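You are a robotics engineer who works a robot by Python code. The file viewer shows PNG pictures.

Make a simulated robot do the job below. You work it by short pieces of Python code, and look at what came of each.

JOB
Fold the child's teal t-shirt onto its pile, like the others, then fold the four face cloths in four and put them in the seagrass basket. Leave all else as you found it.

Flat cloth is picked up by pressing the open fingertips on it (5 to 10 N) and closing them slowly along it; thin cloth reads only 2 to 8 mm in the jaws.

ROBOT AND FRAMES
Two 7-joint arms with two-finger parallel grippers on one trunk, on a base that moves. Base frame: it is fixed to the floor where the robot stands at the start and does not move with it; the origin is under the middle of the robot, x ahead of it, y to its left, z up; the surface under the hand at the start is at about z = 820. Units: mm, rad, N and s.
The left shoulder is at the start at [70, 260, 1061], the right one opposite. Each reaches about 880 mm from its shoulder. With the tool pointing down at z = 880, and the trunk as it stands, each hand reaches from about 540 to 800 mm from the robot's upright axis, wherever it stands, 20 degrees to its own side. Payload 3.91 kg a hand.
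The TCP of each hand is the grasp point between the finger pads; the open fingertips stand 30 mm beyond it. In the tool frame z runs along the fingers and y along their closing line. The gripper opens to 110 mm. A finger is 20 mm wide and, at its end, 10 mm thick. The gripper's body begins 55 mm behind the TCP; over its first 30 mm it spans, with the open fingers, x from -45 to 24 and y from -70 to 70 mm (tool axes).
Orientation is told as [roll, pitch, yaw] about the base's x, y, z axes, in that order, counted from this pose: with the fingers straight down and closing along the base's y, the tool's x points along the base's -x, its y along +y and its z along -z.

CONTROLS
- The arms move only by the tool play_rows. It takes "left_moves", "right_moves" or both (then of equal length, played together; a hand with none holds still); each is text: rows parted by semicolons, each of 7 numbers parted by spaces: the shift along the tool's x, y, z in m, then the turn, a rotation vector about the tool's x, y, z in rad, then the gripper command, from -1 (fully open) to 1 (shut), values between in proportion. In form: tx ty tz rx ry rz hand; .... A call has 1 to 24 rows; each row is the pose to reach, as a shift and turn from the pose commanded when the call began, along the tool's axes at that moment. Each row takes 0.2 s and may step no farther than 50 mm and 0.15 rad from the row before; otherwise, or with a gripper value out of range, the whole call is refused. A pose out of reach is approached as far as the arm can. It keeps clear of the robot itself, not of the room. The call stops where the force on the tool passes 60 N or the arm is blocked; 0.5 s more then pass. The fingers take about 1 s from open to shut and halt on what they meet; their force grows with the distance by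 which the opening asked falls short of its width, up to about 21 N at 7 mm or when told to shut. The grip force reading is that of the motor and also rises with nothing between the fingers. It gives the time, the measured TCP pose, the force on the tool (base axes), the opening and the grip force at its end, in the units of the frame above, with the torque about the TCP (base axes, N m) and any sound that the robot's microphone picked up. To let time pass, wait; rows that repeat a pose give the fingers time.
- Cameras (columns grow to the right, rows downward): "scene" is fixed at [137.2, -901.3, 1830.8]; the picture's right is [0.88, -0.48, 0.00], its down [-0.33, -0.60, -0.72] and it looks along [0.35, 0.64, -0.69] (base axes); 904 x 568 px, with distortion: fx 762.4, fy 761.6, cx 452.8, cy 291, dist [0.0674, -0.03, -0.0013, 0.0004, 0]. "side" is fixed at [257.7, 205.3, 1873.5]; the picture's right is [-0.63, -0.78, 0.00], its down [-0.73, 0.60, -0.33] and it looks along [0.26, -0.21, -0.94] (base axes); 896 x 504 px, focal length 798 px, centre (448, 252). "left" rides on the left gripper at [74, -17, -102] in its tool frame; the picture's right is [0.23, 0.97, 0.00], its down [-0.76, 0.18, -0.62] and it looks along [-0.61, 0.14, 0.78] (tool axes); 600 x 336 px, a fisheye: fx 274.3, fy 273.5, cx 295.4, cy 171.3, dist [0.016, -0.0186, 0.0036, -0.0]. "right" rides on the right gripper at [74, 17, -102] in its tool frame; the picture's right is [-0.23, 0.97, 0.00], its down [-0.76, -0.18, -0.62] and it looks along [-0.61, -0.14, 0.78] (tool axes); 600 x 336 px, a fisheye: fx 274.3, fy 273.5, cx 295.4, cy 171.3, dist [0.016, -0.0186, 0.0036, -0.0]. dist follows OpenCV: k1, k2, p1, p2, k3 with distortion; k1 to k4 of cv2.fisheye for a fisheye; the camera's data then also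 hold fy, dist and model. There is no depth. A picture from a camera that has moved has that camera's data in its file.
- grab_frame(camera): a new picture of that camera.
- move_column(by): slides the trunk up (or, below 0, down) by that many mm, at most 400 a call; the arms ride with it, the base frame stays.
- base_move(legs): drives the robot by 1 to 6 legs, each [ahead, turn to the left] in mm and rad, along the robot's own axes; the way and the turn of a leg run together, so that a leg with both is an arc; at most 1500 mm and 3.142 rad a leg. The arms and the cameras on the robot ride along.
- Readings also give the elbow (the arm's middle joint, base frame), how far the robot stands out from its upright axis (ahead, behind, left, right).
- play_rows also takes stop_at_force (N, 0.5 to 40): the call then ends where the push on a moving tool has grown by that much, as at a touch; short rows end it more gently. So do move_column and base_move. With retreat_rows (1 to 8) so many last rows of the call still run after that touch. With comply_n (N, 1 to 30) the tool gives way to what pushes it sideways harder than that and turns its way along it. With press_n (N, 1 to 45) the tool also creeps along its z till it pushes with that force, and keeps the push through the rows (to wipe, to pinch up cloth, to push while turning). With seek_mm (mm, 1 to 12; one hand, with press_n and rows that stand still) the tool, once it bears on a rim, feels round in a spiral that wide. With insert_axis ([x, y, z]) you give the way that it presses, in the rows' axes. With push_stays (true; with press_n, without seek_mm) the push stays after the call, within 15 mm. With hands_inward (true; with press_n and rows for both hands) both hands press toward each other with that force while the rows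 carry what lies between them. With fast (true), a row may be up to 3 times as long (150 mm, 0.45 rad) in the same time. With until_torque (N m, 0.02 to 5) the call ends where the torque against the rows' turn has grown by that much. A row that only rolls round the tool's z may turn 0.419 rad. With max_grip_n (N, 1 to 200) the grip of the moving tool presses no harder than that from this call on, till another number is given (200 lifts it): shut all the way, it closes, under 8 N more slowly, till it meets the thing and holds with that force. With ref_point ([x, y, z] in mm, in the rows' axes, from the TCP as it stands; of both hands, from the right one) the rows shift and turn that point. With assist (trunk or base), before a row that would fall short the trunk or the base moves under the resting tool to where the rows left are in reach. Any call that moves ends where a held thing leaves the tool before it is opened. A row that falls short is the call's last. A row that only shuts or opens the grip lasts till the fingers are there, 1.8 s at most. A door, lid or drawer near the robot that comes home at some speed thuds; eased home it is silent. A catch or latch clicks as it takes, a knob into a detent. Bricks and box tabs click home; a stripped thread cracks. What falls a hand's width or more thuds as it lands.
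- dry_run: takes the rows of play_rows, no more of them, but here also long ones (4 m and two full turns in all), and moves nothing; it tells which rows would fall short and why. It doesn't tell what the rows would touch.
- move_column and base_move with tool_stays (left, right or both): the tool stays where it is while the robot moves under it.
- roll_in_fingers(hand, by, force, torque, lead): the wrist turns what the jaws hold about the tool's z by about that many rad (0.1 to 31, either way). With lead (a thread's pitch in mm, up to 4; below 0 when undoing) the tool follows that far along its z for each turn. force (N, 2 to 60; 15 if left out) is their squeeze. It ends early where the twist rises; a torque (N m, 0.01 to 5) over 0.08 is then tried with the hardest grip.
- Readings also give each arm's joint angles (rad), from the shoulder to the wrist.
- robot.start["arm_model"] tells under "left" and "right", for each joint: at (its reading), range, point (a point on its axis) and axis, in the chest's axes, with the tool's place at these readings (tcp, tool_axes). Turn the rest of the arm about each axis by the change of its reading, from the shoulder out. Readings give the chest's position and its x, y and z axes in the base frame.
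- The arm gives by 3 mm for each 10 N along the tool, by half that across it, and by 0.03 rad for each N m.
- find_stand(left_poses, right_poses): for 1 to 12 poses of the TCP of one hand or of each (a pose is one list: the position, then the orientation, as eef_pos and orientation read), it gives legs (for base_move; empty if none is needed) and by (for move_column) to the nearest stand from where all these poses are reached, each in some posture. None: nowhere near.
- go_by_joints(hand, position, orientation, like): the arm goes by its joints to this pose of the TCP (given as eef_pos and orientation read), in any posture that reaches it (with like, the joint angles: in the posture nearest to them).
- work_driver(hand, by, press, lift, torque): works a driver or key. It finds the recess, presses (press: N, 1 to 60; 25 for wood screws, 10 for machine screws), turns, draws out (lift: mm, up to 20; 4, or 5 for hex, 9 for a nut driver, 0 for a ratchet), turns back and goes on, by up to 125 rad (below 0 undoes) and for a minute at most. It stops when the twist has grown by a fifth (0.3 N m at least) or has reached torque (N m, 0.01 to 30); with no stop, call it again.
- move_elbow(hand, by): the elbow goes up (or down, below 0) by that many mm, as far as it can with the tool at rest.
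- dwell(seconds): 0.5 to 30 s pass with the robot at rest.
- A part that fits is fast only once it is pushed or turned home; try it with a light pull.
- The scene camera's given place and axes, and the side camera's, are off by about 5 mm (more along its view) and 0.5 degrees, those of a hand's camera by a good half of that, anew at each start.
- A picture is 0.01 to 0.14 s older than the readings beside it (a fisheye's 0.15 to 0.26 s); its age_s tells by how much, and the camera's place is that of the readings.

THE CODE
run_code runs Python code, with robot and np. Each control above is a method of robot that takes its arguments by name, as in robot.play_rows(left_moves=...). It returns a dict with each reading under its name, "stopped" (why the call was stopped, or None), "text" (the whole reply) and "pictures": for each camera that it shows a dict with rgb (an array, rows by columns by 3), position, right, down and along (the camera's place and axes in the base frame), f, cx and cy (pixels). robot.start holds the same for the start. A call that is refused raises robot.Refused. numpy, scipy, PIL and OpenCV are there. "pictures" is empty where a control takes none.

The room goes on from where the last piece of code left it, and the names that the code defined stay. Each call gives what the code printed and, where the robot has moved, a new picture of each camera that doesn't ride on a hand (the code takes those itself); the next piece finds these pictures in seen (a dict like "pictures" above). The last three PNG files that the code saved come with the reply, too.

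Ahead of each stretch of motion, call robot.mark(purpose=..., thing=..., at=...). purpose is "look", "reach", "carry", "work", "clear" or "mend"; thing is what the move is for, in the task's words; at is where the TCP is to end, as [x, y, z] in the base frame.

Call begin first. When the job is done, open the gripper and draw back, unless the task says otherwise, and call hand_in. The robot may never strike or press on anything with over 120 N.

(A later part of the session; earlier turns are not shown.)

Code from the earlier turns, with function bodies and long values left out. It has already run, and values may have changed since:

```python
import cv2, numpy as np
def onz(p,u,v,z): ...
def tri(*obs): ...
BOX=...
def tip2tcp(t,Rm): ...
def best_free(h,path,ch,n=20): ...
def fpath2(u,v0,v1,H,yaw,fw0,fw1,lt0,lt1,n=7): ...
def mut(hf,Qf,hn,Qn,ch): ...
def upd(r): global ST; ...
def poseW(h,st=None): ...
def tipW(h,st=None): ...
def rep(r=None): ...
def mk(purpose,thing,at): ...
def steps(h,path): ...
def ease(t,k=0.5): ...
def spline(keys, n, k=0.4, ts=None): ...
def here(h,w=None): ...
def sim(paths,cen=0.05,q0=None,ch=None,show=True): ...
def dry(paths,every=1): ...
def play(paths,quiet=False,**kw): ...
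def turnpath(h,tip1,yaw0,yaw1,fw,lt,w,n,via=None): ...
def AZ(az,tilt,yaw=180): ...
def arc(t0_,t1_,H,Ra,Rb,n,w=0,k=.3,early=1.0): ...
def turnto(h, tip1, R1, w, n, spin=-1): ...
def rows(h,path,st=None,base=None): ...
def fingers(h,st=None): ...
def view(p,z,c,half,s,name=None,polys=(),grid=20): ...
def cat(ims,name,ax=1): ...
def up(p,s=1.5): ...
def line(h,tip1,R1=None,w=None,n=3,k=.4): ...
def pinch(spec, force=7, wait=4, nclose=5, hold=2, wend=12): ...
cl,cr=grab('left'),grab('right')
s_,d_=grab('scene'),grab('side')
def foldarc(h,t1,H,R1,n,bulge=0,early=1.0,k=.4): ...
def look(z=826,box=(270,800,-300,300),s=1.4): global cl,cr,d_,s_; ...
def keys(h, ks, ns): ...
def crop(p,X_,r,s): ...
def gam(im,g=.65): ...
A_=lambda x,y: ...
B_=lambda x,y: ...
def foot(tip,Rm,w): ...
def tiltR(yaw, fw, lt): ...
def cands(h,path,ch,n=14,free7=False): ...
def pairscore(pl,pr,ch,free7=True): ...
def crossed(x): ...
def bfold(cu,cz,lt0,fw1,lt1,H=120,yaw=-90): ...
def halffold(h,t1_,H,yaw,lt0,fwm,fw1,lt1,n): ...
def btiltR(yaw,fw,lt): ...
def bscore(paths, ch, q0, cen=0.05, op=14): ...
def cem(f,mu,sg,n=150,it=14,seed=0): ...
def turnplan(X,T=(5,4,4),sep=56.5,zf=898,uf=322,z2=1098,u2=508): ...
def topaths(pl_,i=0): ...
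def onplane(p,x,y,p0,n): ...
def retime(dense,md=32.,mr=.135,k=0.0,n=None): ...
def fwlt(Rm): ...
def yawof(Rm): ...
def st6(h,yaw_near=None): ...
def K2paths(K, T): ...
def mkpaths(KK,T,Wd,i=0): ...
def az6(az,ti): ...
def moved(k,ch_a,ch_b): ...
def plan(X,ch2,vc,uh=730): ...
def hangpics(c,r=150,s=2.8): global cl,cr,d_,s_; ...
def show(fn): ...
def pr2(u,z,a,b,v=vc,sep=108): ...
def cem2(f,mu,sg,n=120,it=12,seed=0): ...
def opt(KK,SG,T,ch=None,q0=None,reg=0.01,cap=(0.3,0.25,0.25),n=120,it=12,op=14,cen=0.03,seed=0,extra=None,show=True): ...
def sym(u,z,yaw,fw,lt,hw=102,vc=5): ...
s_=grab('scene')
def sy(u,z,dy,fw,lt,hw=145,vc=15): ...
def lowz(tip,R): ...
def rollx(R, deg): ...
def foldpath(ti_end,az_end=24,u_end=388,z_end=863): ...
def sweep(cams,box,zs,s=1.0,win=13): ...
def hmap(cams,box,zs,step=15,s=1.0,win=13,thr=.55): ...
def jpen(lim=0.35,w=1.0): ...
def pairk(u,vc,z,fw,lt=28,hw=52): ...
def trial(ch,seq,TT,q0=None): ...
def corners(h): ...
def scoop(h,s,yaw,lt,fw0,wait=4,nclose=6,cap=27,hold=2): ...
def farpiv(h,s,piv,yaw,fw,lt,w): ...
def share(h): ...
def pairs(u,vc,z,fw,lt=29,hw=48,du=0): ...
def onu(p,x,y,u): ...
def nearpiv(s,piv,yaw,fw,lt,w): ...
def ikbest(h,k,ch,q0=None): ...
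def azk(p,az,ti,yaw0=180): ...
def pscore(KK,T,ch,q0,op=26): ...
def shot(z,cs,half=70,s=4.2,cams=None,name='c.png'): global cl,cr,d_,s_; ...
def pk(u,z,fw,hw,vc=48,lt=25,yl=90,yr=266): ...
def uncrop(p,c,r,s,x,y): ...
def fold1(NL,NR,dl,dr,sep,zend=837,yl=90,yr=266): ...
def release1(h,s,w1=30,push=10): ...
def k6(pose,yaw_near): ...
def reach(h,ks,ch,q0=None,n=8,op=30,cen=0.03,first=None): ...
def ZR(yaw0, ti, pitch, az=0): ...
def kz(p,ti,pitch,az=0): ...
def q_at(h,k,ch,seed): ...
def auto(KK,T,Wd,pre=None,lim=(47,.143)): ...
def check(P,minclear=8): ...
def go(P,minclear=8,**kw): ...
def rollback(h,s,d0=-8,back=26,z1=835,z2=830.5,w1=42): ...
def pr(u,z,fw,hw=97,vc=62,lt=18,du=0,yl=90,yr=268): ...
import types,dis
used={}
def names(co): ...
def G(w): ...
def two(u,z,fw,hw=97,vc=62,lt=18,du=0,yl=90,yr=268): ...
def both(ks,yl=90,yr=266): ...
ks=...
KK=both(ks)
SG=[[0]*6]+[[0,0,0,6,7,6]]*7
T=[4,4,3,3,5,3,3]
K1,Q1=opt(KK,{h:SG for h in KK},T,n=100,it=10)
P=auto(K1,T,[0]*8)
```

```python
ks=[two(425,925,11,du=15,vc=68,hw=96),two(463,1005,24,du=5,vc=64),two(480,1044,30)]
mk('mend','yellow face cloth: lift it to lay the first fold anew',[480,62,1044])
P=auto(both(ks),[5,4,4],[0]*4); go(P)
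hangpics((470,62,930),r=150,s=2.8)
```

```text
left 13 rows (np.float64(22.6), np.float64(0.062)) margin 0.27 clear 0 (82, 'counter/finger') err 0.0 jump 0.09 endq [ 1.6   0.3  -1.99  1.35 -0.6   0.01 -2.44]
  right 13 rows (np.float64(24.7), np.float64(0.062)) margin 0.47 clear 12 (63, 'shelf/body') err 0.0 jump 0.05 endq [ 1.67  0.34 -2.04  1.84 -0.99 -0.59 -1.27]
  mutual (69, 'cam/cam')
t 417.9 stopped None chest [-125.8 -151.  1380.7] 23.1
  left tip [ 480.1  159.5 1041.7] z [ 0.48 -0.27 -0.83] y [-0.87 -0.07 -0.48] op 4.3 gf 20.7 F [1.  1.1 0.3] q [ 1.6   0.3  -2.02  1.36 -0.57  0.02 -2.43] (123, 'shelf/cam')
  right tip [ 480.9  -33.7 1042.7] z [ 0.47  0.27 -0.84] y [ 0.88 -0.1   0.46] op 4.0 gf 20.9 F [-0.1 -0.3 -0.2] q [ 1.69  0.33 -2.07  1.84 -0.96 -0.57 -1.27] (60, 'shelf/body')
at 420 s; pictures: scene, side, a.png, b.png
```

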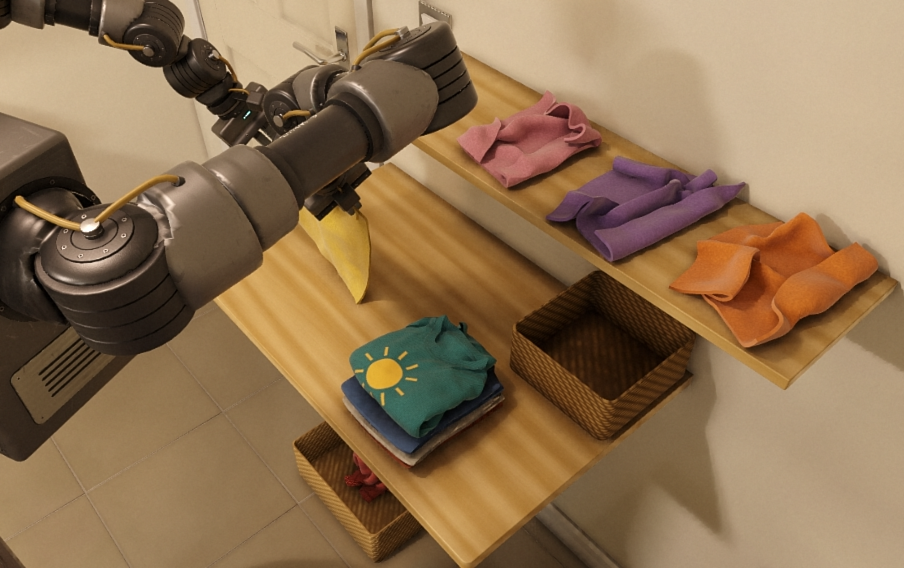

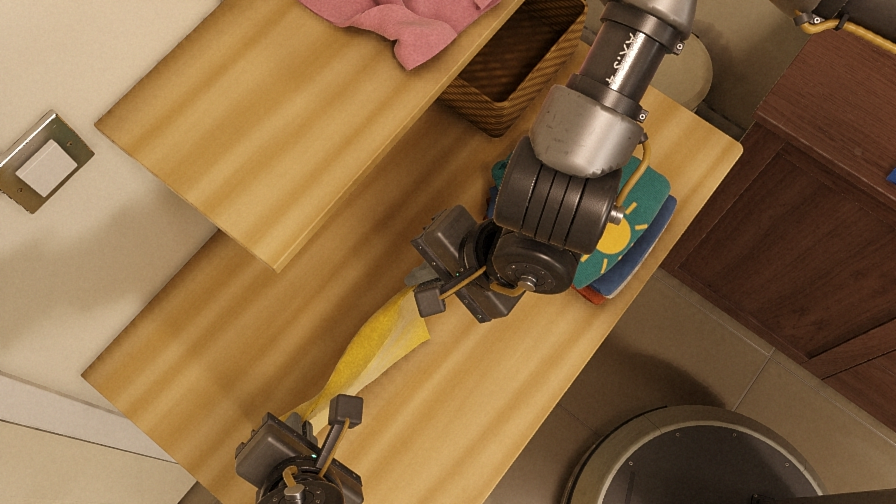

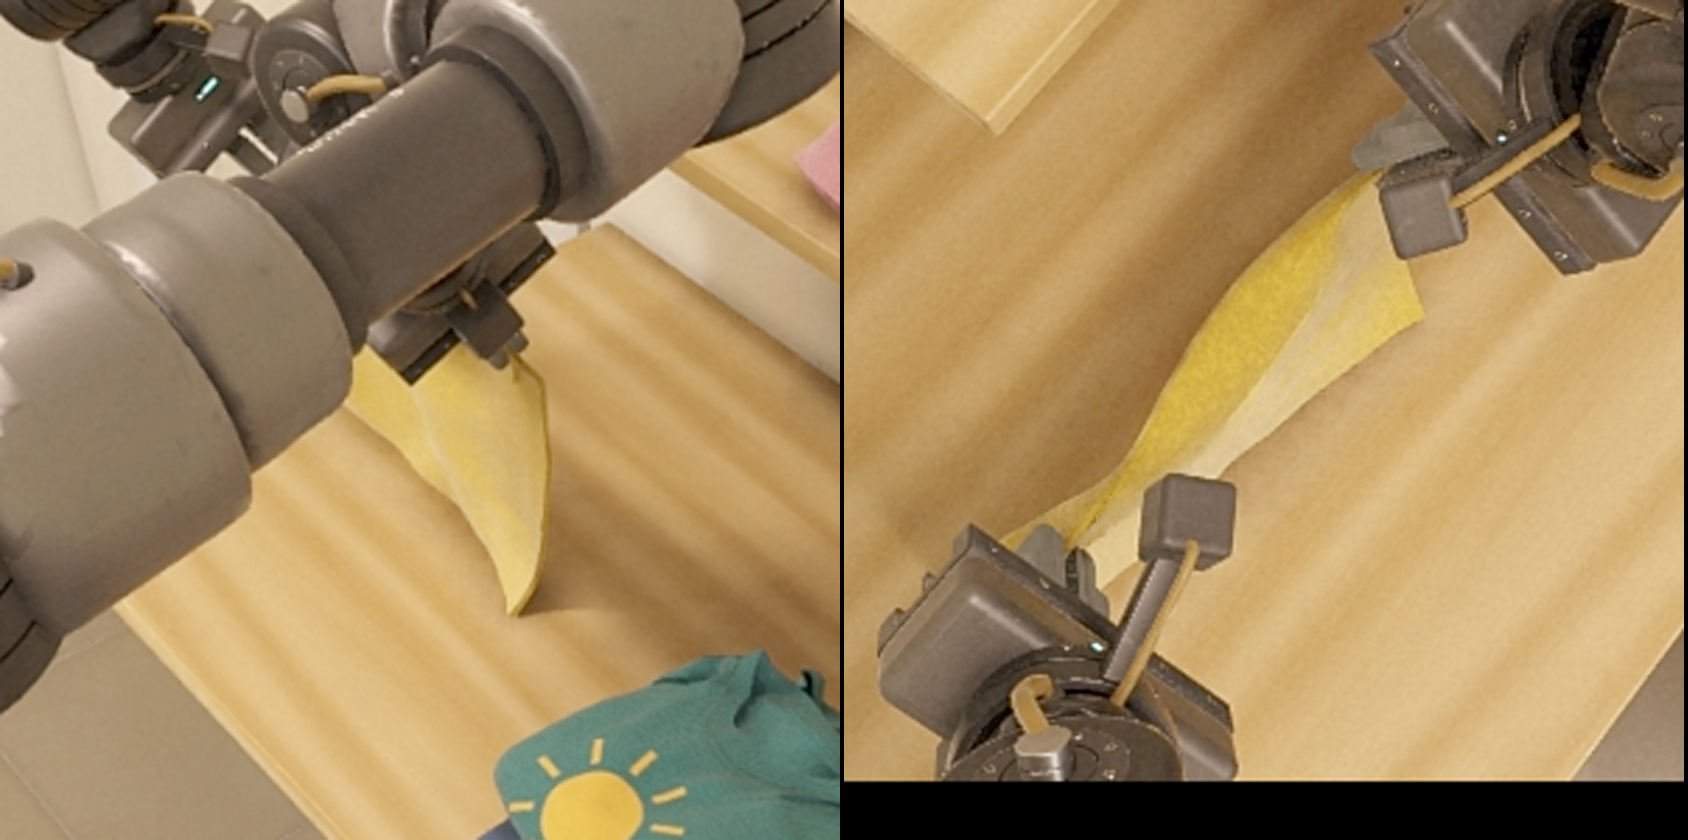

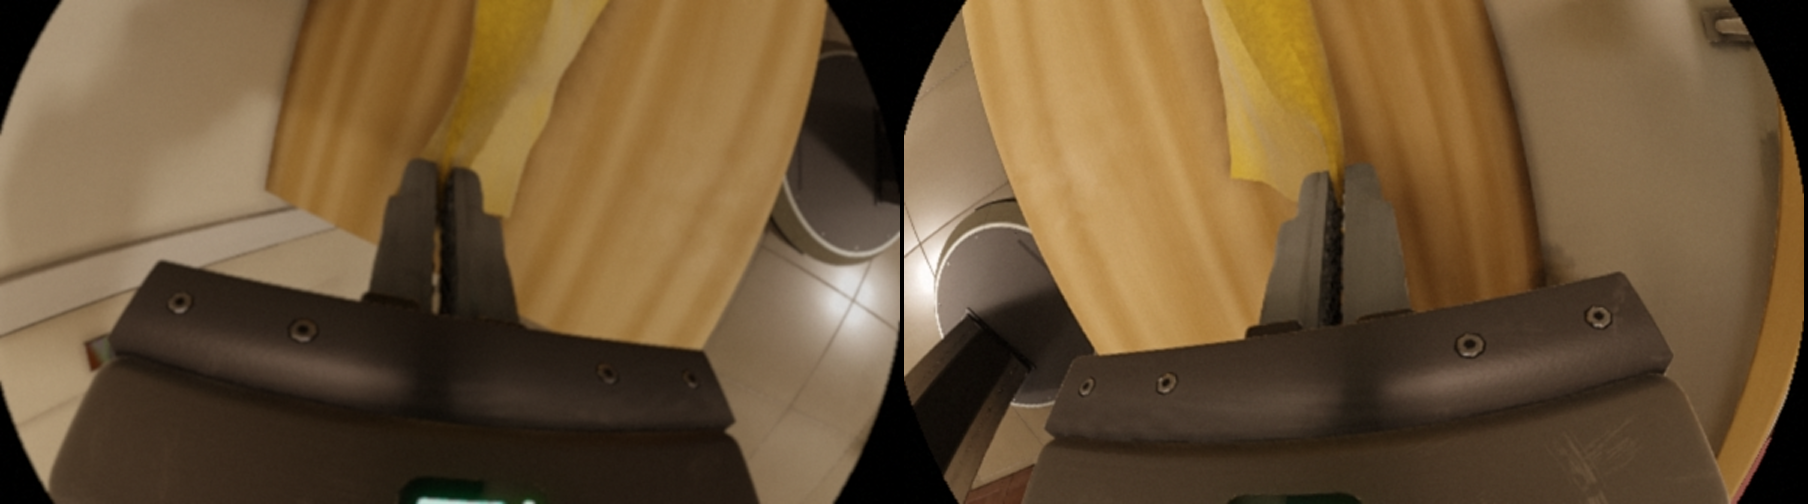

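```python
c=(470,62,930)
def hc(h,x,y): return ((cl if h=='left' else cr),((x-(0 if h=='left' else 904))+.5)/1.5-.5,(y+.5)/1.5-.5)
def sa(x,y,c,r=150,s=2.8): return uncrop(s_,c,r,s,x,y)
def sb(x,y,c,r=150,s=2.8): return uncrop(d_,c,r,s,x-int(2*r*s)-4,y)
print('BR',tri(sa(513,614,c),sb(1424,318,c),hc('right',1232,178)))
print('BL on z825',onz(*hc('left',510,217),825),onz(*hc('left',510,217),840))
print('mid',onz(*sb(1225,470,c),825),onz(*hc('left',562,78),825), tri(sb(1225,470,c),hc('left',562,78),sa(455,500,c)))
```

```text
BR (array([462.8, -31.9, 827.6]), [0.2, 0.8, 0.6])
BL on z825 [494.51 208.93 825.  ] [491.54 205.48 840.  ]
mid [489.97  82.5  825.  ] [492.09  77.23 825.  ] (array([491.1,  80.1, 835.2]), [4.1, 1.7, 4.1])
at 420 s; pictures: none, as the robot has not moved
```

```python
ks=[two(448,1034,26,vc=63),two(398,988,19,vc=64),two(350,924,10,vc=66)]
mk('work','yellow face cloth: lay its lower half on the counter',[350,66,924])
P=auto(both(ks),[3,4,5],[0]*4); go(P)
look(825,(270,600,-130,280),2.2)
```

```text
left 12 rows (np.float64(18.1), np.float64(0.031)) margin 0.47 clear 0 (129, 'shelf/cam') err 0.0 jump 0.03 endq [ 1.47  0.35 -2.1   1.44 -0.67  0.1  -2.42]
  right 12 rows (np.float64(17.9), np.float64(0.032)) margin 0.48 clear 0 (69, 'shelf/body') err 0.0 jump 0.03 endq [ 1.43  0.31 -2.07  1.86 -0.81 -0.53 -1.29]
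  mutual (69, 'cam/cam')
t 423.4 stopped None chest [-125.9 -151.2 1381.3] 23.1
  left tip [349.9 162.3 923.4] z [ 0.16 -0.31 -0.94] y [-0.99 -0.03 -0.16] op 4.3 gf 21.2 F [0.7 1.  0.1] q [ 1.47  0.34 -2.1   1.44 -0.67  0.11 -2.42] (157, 'counter/finger')
  right tip [350.9 -30.6 923.2] z [ 0.18  0.31 -0.94] y [ 0.98 -0.06  0.16] op 4.0 gf 21.1 F [ 0.2 -0.1 -0.2] q [ 1.44  0.31 -2.08  1.86 -0.8  -0.54 -1.29] (111, 'pile/body')
at 423 s; pictures: scene, side, a.png, b.png
```

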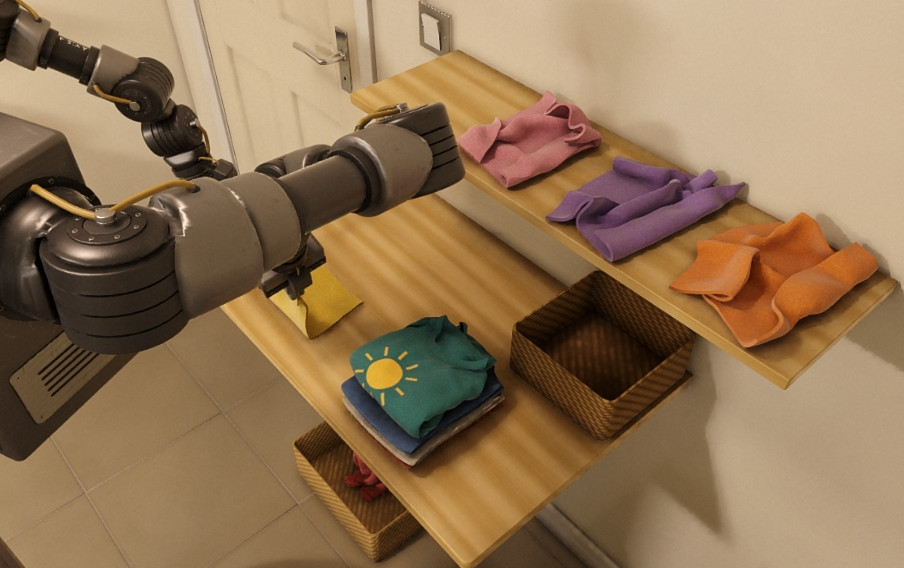

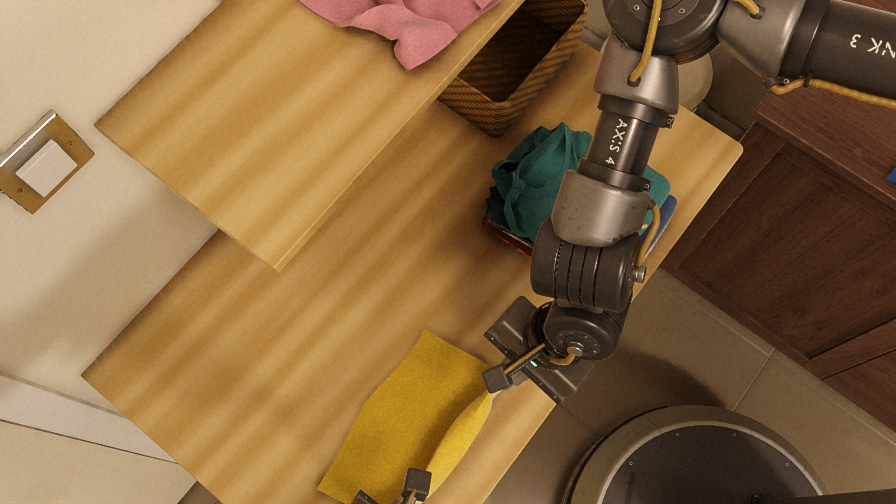

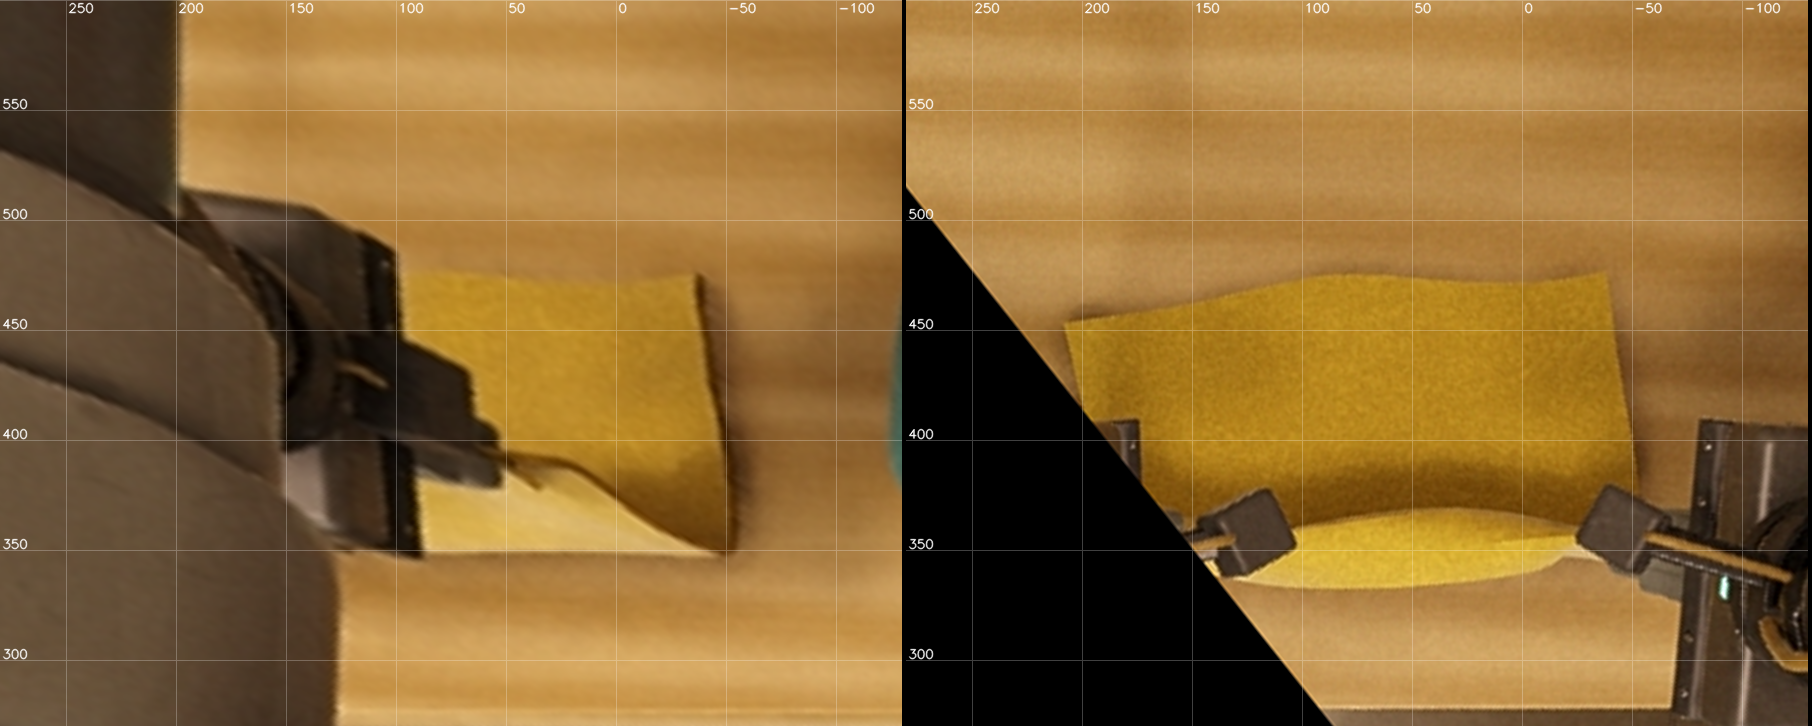

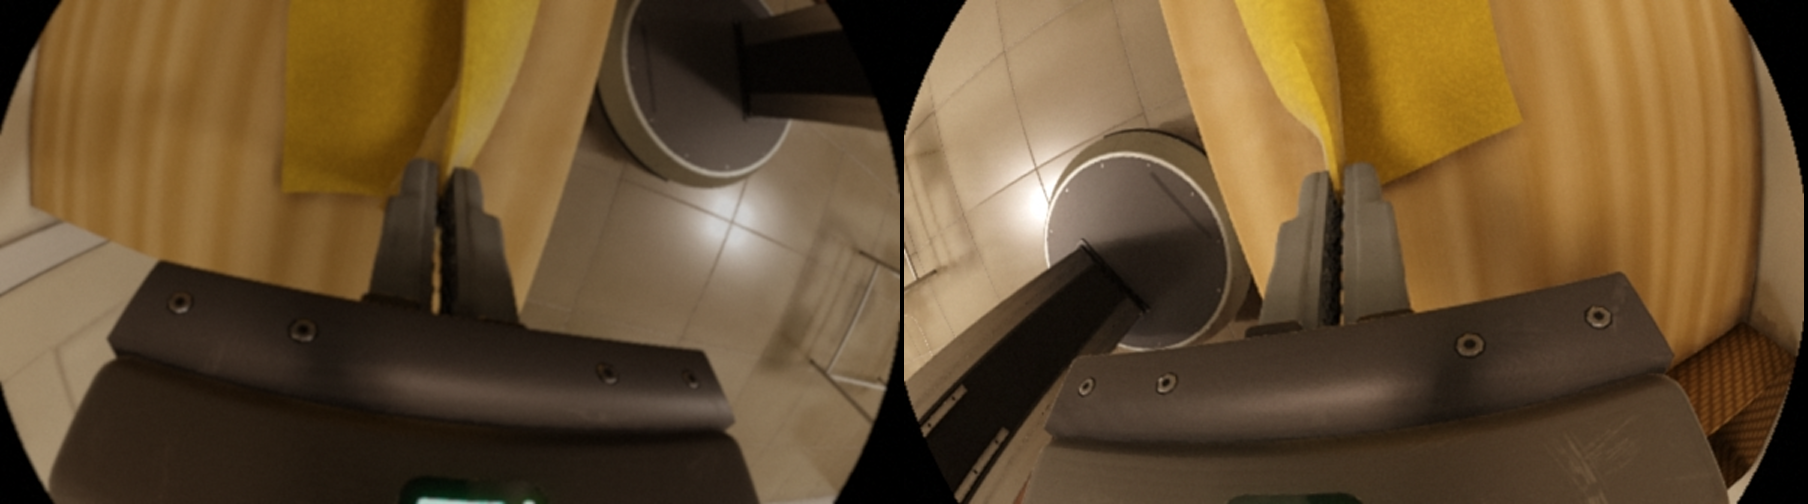

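```python
def foldkeys(FL,FR,dl,dr,il,ir,zend=836,fwend=-3,lt=17,rot=None):
    FL,FR=np.array(FL,float),np.array(FR,float); e=(FL-FR)/np.linalg.norm(FL-FR); s=np.array([e[1],-e[0]])
    if rot is not None: s=np.array([np.cos(np.radians(rot)),np.sin(np.radians(rot))])
    ro=np.degrees(np.arctan2(s[1],s[0])); tl=FL-il*e-dl*s; tr=FR+ir*e-dr*s; KK={}
    for h,t,y,l in(('left',tl,90,-lt),('right',tr,270,lt)):
        k0=st6(h,y); f=lambda a:k0[:2]+(t-k0[:2])*a; zf=lambda a:k0[2]+(zend-k0[2])*a; yf=lambda a:k0[3]+(y+ro-k0[3])*a; ff=lambda a:k0[4]+(fwend-k0[4])*a
        KK[h]=[k0,[*f(.45),zf(.32),yf(.45),ff(.45),l],[*f(.86),zf(.7),yf(.85),ff(.85),l],[*t,zend,yf(1),fwend,l]]
    print('targets',tl.round(),tr.round(),'sep',np.linalg.norm(tl-tr).round(),'rot',round(ro,1)); return KK
KK=foldkeys((453,208),(476,-38),44,40,26,25,rot=7)
P=auto(KK,[3,3,3],[0]*4); ok=check(P)
if ok:
    mk('work','yellow face cloth: first fold',[423,80,836]); go(P)
    look(828,(270,600,-130,280),2.2)
```

```text
targets [412. 177.] [434. -18.] sep 196.0 rot 7.0
  left 9 rows (np.float64(15.6), np.float64(0.041)) margin 0.01 clear 8 (76, 'counter/finger') err 13.8 jump 0.2 endq [ 1.24 -0.11 -2.56  0.43 -0.5   0.88 -2.26]
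  right 9 rows (np.float64(17.8), np.float64(0.041)) margin 0.45 clear 7 (51, 'shelf/w5') err 0.0 jump 0.1 endq [ 1.29  0.24 -2.11  1.19 -0.63  0.05 -1.85]
  mutual (71, 'cam/cam')
at 423 s; pictures: none, as the robot has not moved
```

```python
for fwl in (2,4,6,8):
    KK=foldkeys((453,208),(476,-38),44,40,26,25,rot=7,fwend=0)
    KK['left']=foldkeys((453,208),(476,-38),44,40,26,25,rot=7,fwend=fwl,lt=12)['left']
    P=auto(KK,[3,3,3],[0]*4); print(fwl,check(P))
```

```text
targets [412. 177.] [434. -18.] sep 196.0 rot 7.0
targets [412. 177.] [434. -18.] sep 196.0 rot 7.0
  left 9 rows (np.float64(15.3), np.float64(0.056)) margin 0.24 clear 8 (73, 'counter/finger') err 0.0 jump 0.14 endq [ 1.24 -0.1  -2.32  0.47 -0.75  0.59 -2.5 ]
  right 9 rows (np.float64(17.7), np.float64(0.036)) margin 0.45 clear 7 (59, 'shelf/w5') err 0.0 jump 0.09 endq [ 1.29  0.25 -2.11  1.24 -0.62 -0.03 -1.83]
  mutual (59, 'cam/cam')
2 True
targets [412. 177.] [434. -18.] sep 196.0 rot 7.0
targets [412. 177.] [434. -18.] sep 196.0 rot 7.0
  left 9 rows (np.float64(15.2), np.float64(0.054)) margin 0.32 clear 8 (72, 'counter/finger') err 0.0 jump 0.12 endq [ 1.26 -0.04 -2.25  0.59 -0.74  0.48 -2.5 ]
  right 9 rows (np.float64(17.7), np.float64(0.036)) margin 0.45 clear 7 (59, 'shelf/w5') err 0.0 jump 0.09 endq [ 1.29  0.25 -2.11  1.24 -0.62 -0.03 -1.83]
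  mutual (59, 'cam/cam')
4 True
targets [412. 177.] [434. -18.] sep 196.0 rot 7.0
targets [412. 177.] [434. -18.] sep 196.0 rot 7.0
  left 9 rows (np.float64(15.1), np.float64(0.053)) margin 0.36 clear 8 (72, 'counter/finger') err 0.0 jump 0.11 endq [ 1.27  0.01 -2.21  0.69 -0.72  0.39 -2.49]
  right 9 rows (np.float64(17.7), np.float64(0.036)) margin 0.45 clear 7 (59, 'shelf/w5') err 0.0 jump 0.09 endq [ 1.29  0.25 -2.11  1.24 -0.62 -0.03 -1.83]
  mutual (59, 'cam/cam')
6 True
targets [412. 177.] [434. -18.] sep 196.0 rot 7.0
targets [412. 177.] [434. -18.] sep 196.0 rot 7.0
  left 9 rows (np.float64(15.1), np.float64(0.052)) margin 0.39 clear 8 (71, 'counter/finger') err 0.0 jump 0.1 endq [ 1.28  0.05 -2.18  0.77 -0.69  0.32 -2.48]
  right 9 rows (np.float64(17.7), np.float64(0.036)) margin 0.45 clear 7 (59, 'shelf/w5') err 0.0 jump 0.09 endq [ 1.29  0.25 -2.11  1.24 -0.62 -0.03 -1.83]
  mutual (59, 'cam/cam')
8 True
at 423 s; pictures: none, as the robot has not moved
```

```python
KK=foldkeys((453,208),(476,-38),44,40,26,25,rot=7,fwend=0,lt=15)
KK['left']=foldkeys((453,208),(476,-38),44,40,26,25,rot=7,fwend=4,lt=13)['left']
P=auto(KK,[3,3,3],[0]*4)
mk('work','yellow face cloth: first fold',[423,80,836]); go(P)
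look(828,(270,600,-130,280),2.2)
```

```text
targets [412. 177.] [434. -18.] sep 196.0 rot 7.0
targets [412. 177.] [434. -18.] sep 196.0 rot 7.0
  left 9 rows (np.float64(15.2), np.float64(0.047)) margin 0.32 clear 8 (72, 'counter/finger') err 0.0 jump 0.13 endq [ 1.26 -0.04 -2.25  0.58 -0.73  0.5  -2.51]
  right 9 rows (np.float64(17.7), np.float64(0.044)) margin 0.45 clear 7 (59, 'shelf/w5') err 0.0 jump 0.09 endq [ 1.3   0.22 -2.12  1.22 -0.66 -0.02 -1.82]
  mutual (56, 'cam/cam')
t 425.8 stopped None chest [-126.2 -151.4 1379.9] 23.1
  left tip [411.6 176.8 836.9] z [ 0.08 -0.22 -0.97] y [-0.99 -0.12 -0.05] op 4.3 gf 21.5 F [0.2 0.9 1.5] q [ 1.28 -0.02 -2.26  0.64 -0.71  0.48 -2.48] (74, 'counter/finger')
  right tip [433.7 -17.8 836.2] z [-0.    0.25 -0.97] y [0.99 0.12 0.03] op 4.2 gf 20.8 F [ 0.5 -0.4  2.3] q [ 1.32  0.21 -2.16  1.22 -0.64 -0.   -1.78] (61, 'shelf/w5')
at 426 s; pictures: scene, side, a.png, b.png
```

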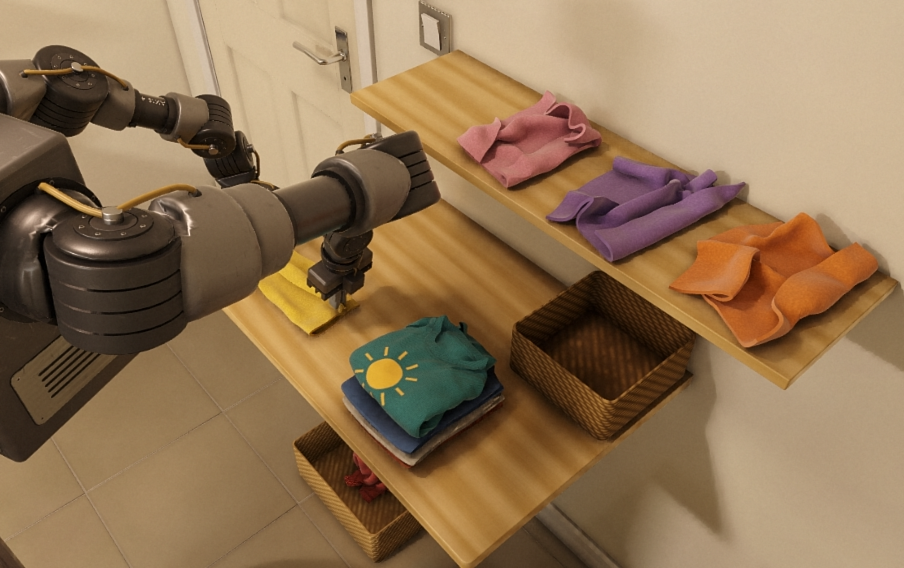

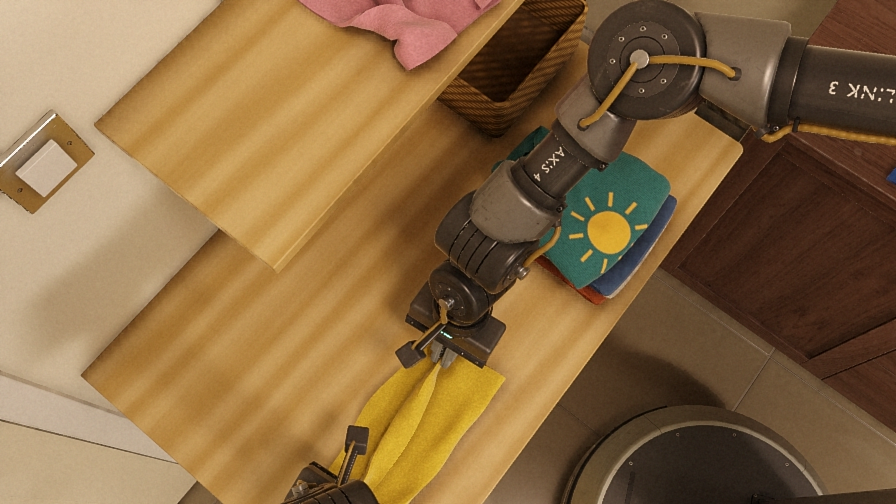

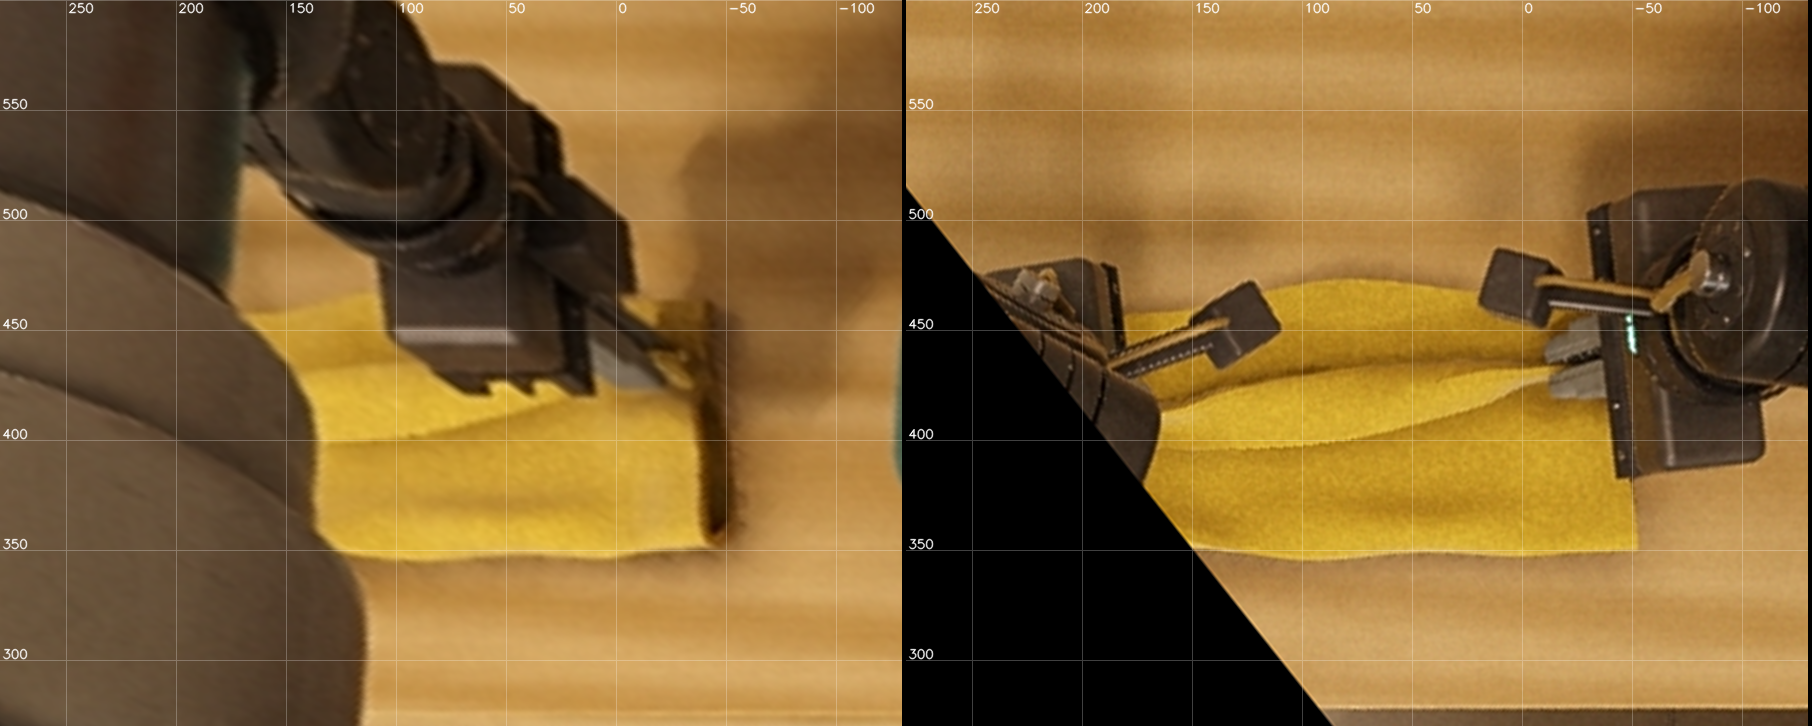

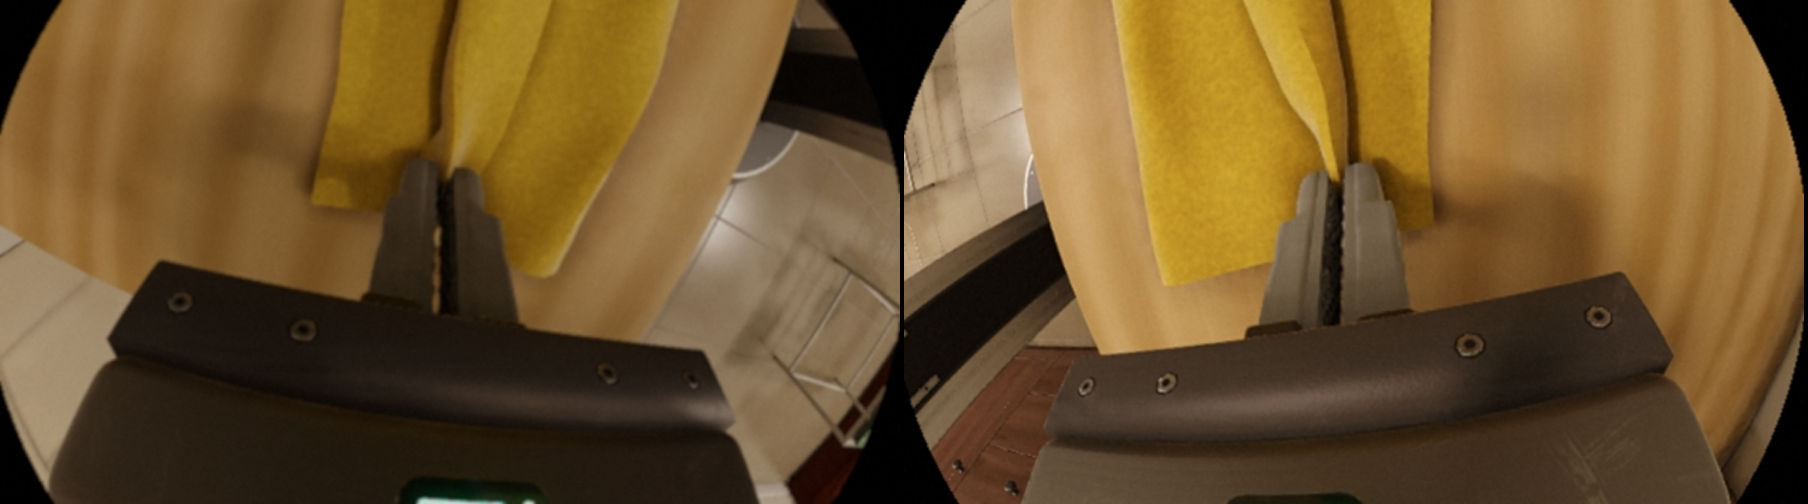

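```python
def relfar(h,yn,seq,dfw=0):
    # open with the near finger led along: seq = (opening, shift of the near finger toward the far edge, dz)
    k0=st6(h,yn); t,Rm,w0=here(h); s=Rm[:,1].copy(); s[2]=0; s/=np.linalg.norm(s); s*=np.sign(s[0]); out=[]
    for i,(w,p,dz) in enumerate(seq):
        out.append((t+s*((w-w0)/2+p)+np.array([0,0,dz]),tiltR(k0[3],k0[4]+dfw*(i+1)/len(seq),k0[5]),w))
    return out
seq=[(16,0,0),(28,1,0),(38,3,0),(38,6,0)]
P={'left':relfar('left',90,seq,3),'right':relfar('right',270,seq,0)}
mk('clear','yellow face cloth: let go of the first fold',[445,80,836]); go(P)
look(828,(270,600,-130,280),2.2)
```

```text
left 4 rows (np.float64(6.6), np.float64(0.013)) margin 0.27 clear 3 (71, 'counter/finger') err 0.0 jump 0.06 endq [ 1.24 -0.07 -2.29  0.49 -0.67  0.53 -2.5 ]
  right 4 rows (np.float64(7.0), np.float64(0.0)) margin 0.41 clear 3 (44, 'shelf/w5') err 0.0 jump 0.03 endq [ 1.31  0.19 -2.15  1.11 -0.65  0.07 -1.84]
  mutual (57, 'cam/cam')
t 427.0 stopped None chest [-125.8 -151.  1379.9] 23.1
  left tip [434.3 180.2 836.7] z [ 0.12 -0.22 -0.97] y [-0.99 -0.13 -0.09] op 37.6 gf 0.9 F [-0.1  0.5  1.3] q [ 1.24 -0.08 -2.32  0.47 -0.65  0.56 -2.48] (71, 'counter/finger')
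  right tip [456.2 -15.2 835.5] z [-0.    0.25 -0.97] y [0.99 0.12 0.03] op 38.1 gf 0.1 F [ 0.2 -0.1 -0.1] q [ 1.32  0.18 -2.17  1.12 -0.63  0.07 -1.82] (45, 'shelf/w5')
at 427 s; pictures: scene, side, a.png, b.png
```

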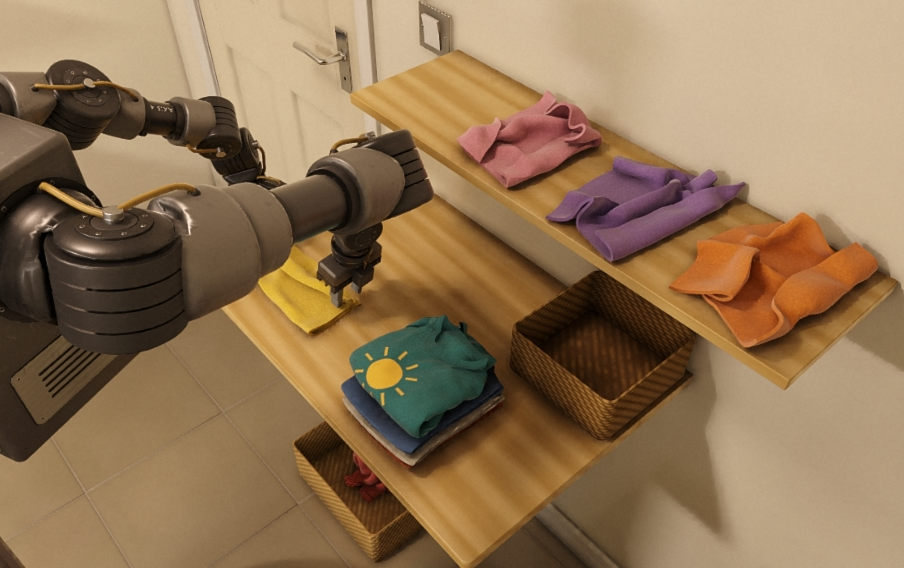

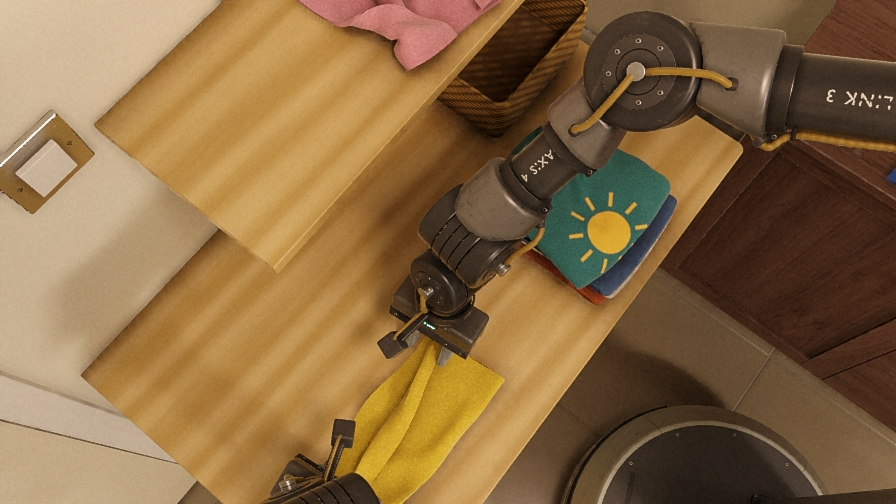

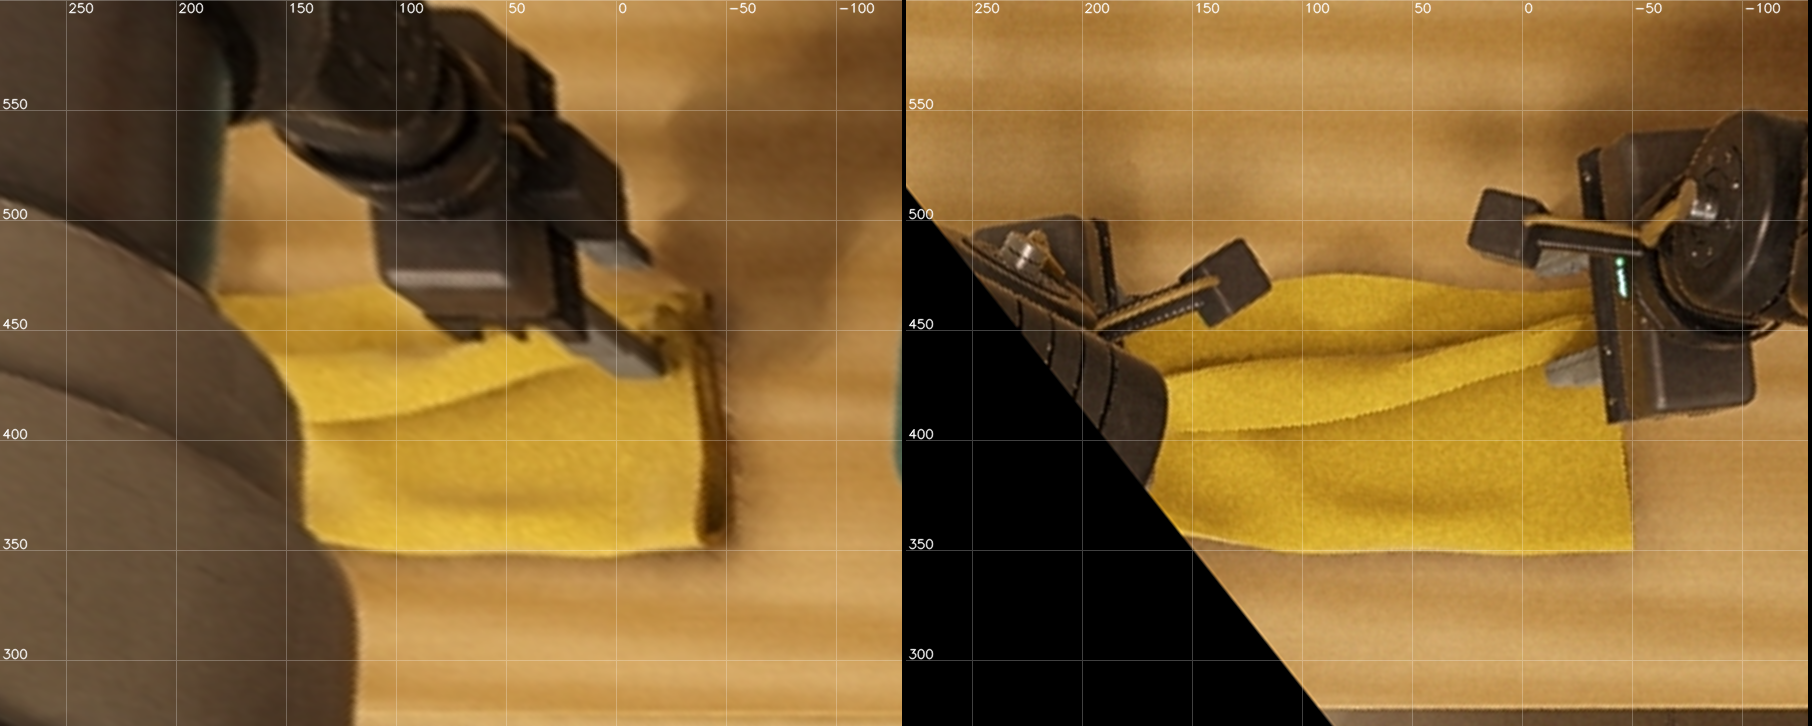

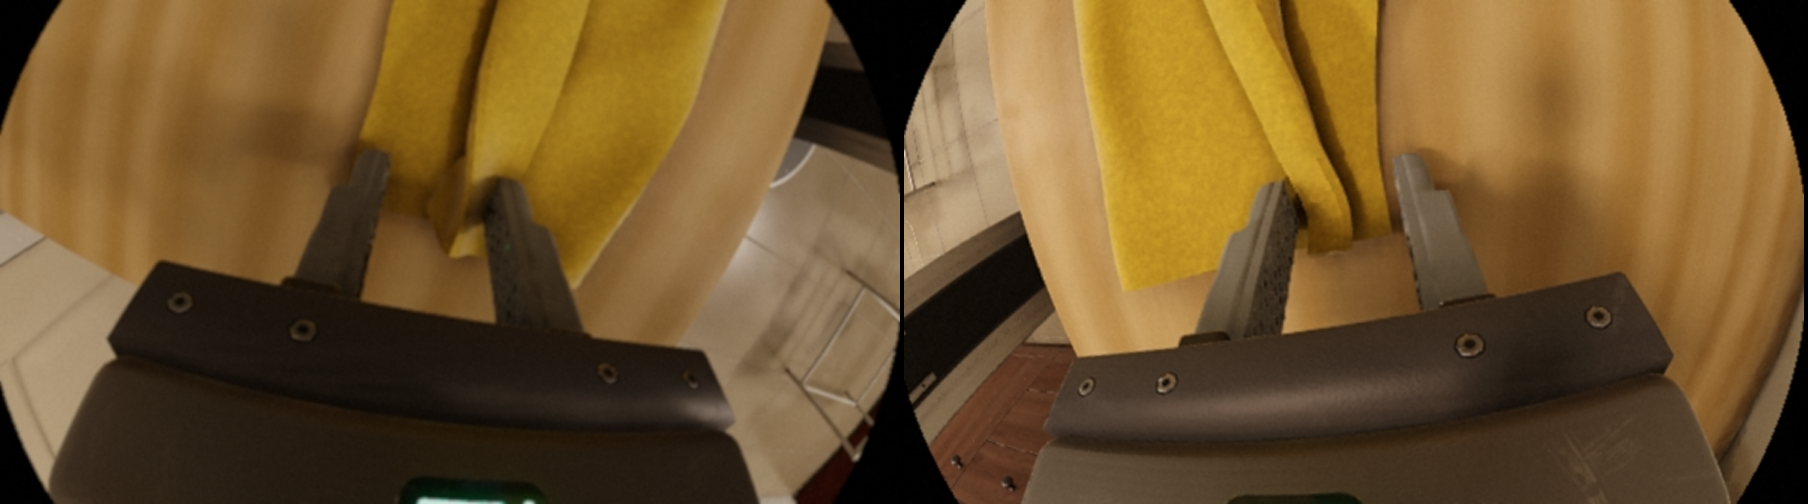

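```python
def sweepto(h,yn,pts,dfw=0,w=None):
    # pts: shifts (du,dv,dz) of the near fingertip
    k0=st6(h,yn); t,Rm,w0=here(h); sg=-np.sign(Rm[0,1]); n0=t+Rm[:,1]*sg*w0/2; out=[]
    for i,d in enumerate(pts):
        R_=tiltR(k0[3],k0[4]+dfw*(i+1)/len(pts),k0[5]); w_=w0 if w is None else w[i]
        out.append((n0+np.array(d,float)-R_[:,1]*sg*w_/2,R_,w_))
    return out
P={'left':sweepto('left',90,[(7,-1,1),(16,-3,1),(26,-5,1),(36,-7,1),(43,-9,2)],11),'right':sweepto('right',270,[(6,2,0),(14,5,0),(22,9,0),(30,13,0),(36,16,1)],7)}
mk('work','yellow face cloth: turn the rim out flat',[485,80,838]); go(P)
look(828,(270,600,-130,280),2.2)
```

```text
left 5 rows (np.float64(9.0), np.float64(0.038)) margin 0.29 clear 4 (70, 'counter/finger') err 0.0 jump 0.06 endq [ 1.23 -0.05 -2.2   0.52 -0.54  0.37 -2.51]
  right 5 rows (np.float64(8.3), np.float64(0.024)) margin 0.4 clear 4 (39, 'shelf/w5') err 0.0 jump 0.03 endq [ 1.31  0.14 -2.16  1.02 -0.63  0.01 -1.86]
  mutual (35, 'cam/cam')
t 428.4 stopped None chest [-126.  -150.9 1379.9] 23.1
  left tip [477.  171.6 842.6] z [ 0.3  -0.21 -0.93] y [-0.95 -0.15 -0.27] op 37.4 gf 0.1 F [0.4 0.9 0.9] q [ 1.23 -0.05 -2.22  0.52 -0.53  0.38 -2.49] (71, 'counter/finger')
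  right tip [492.2   0.6 838.8] z [ 0.11  0.25 -0.96] y [0.98 0.11 0.15] op 38.1 gf 0.0 F [ 0.1 -0.  -0.1] q [ 1.32  0.13 -2.19  1.02 -0.61  0.02 -1.84] (39, 'shelf/w5')
at 428 s; pictures: scene, side, a.png, b.png
```

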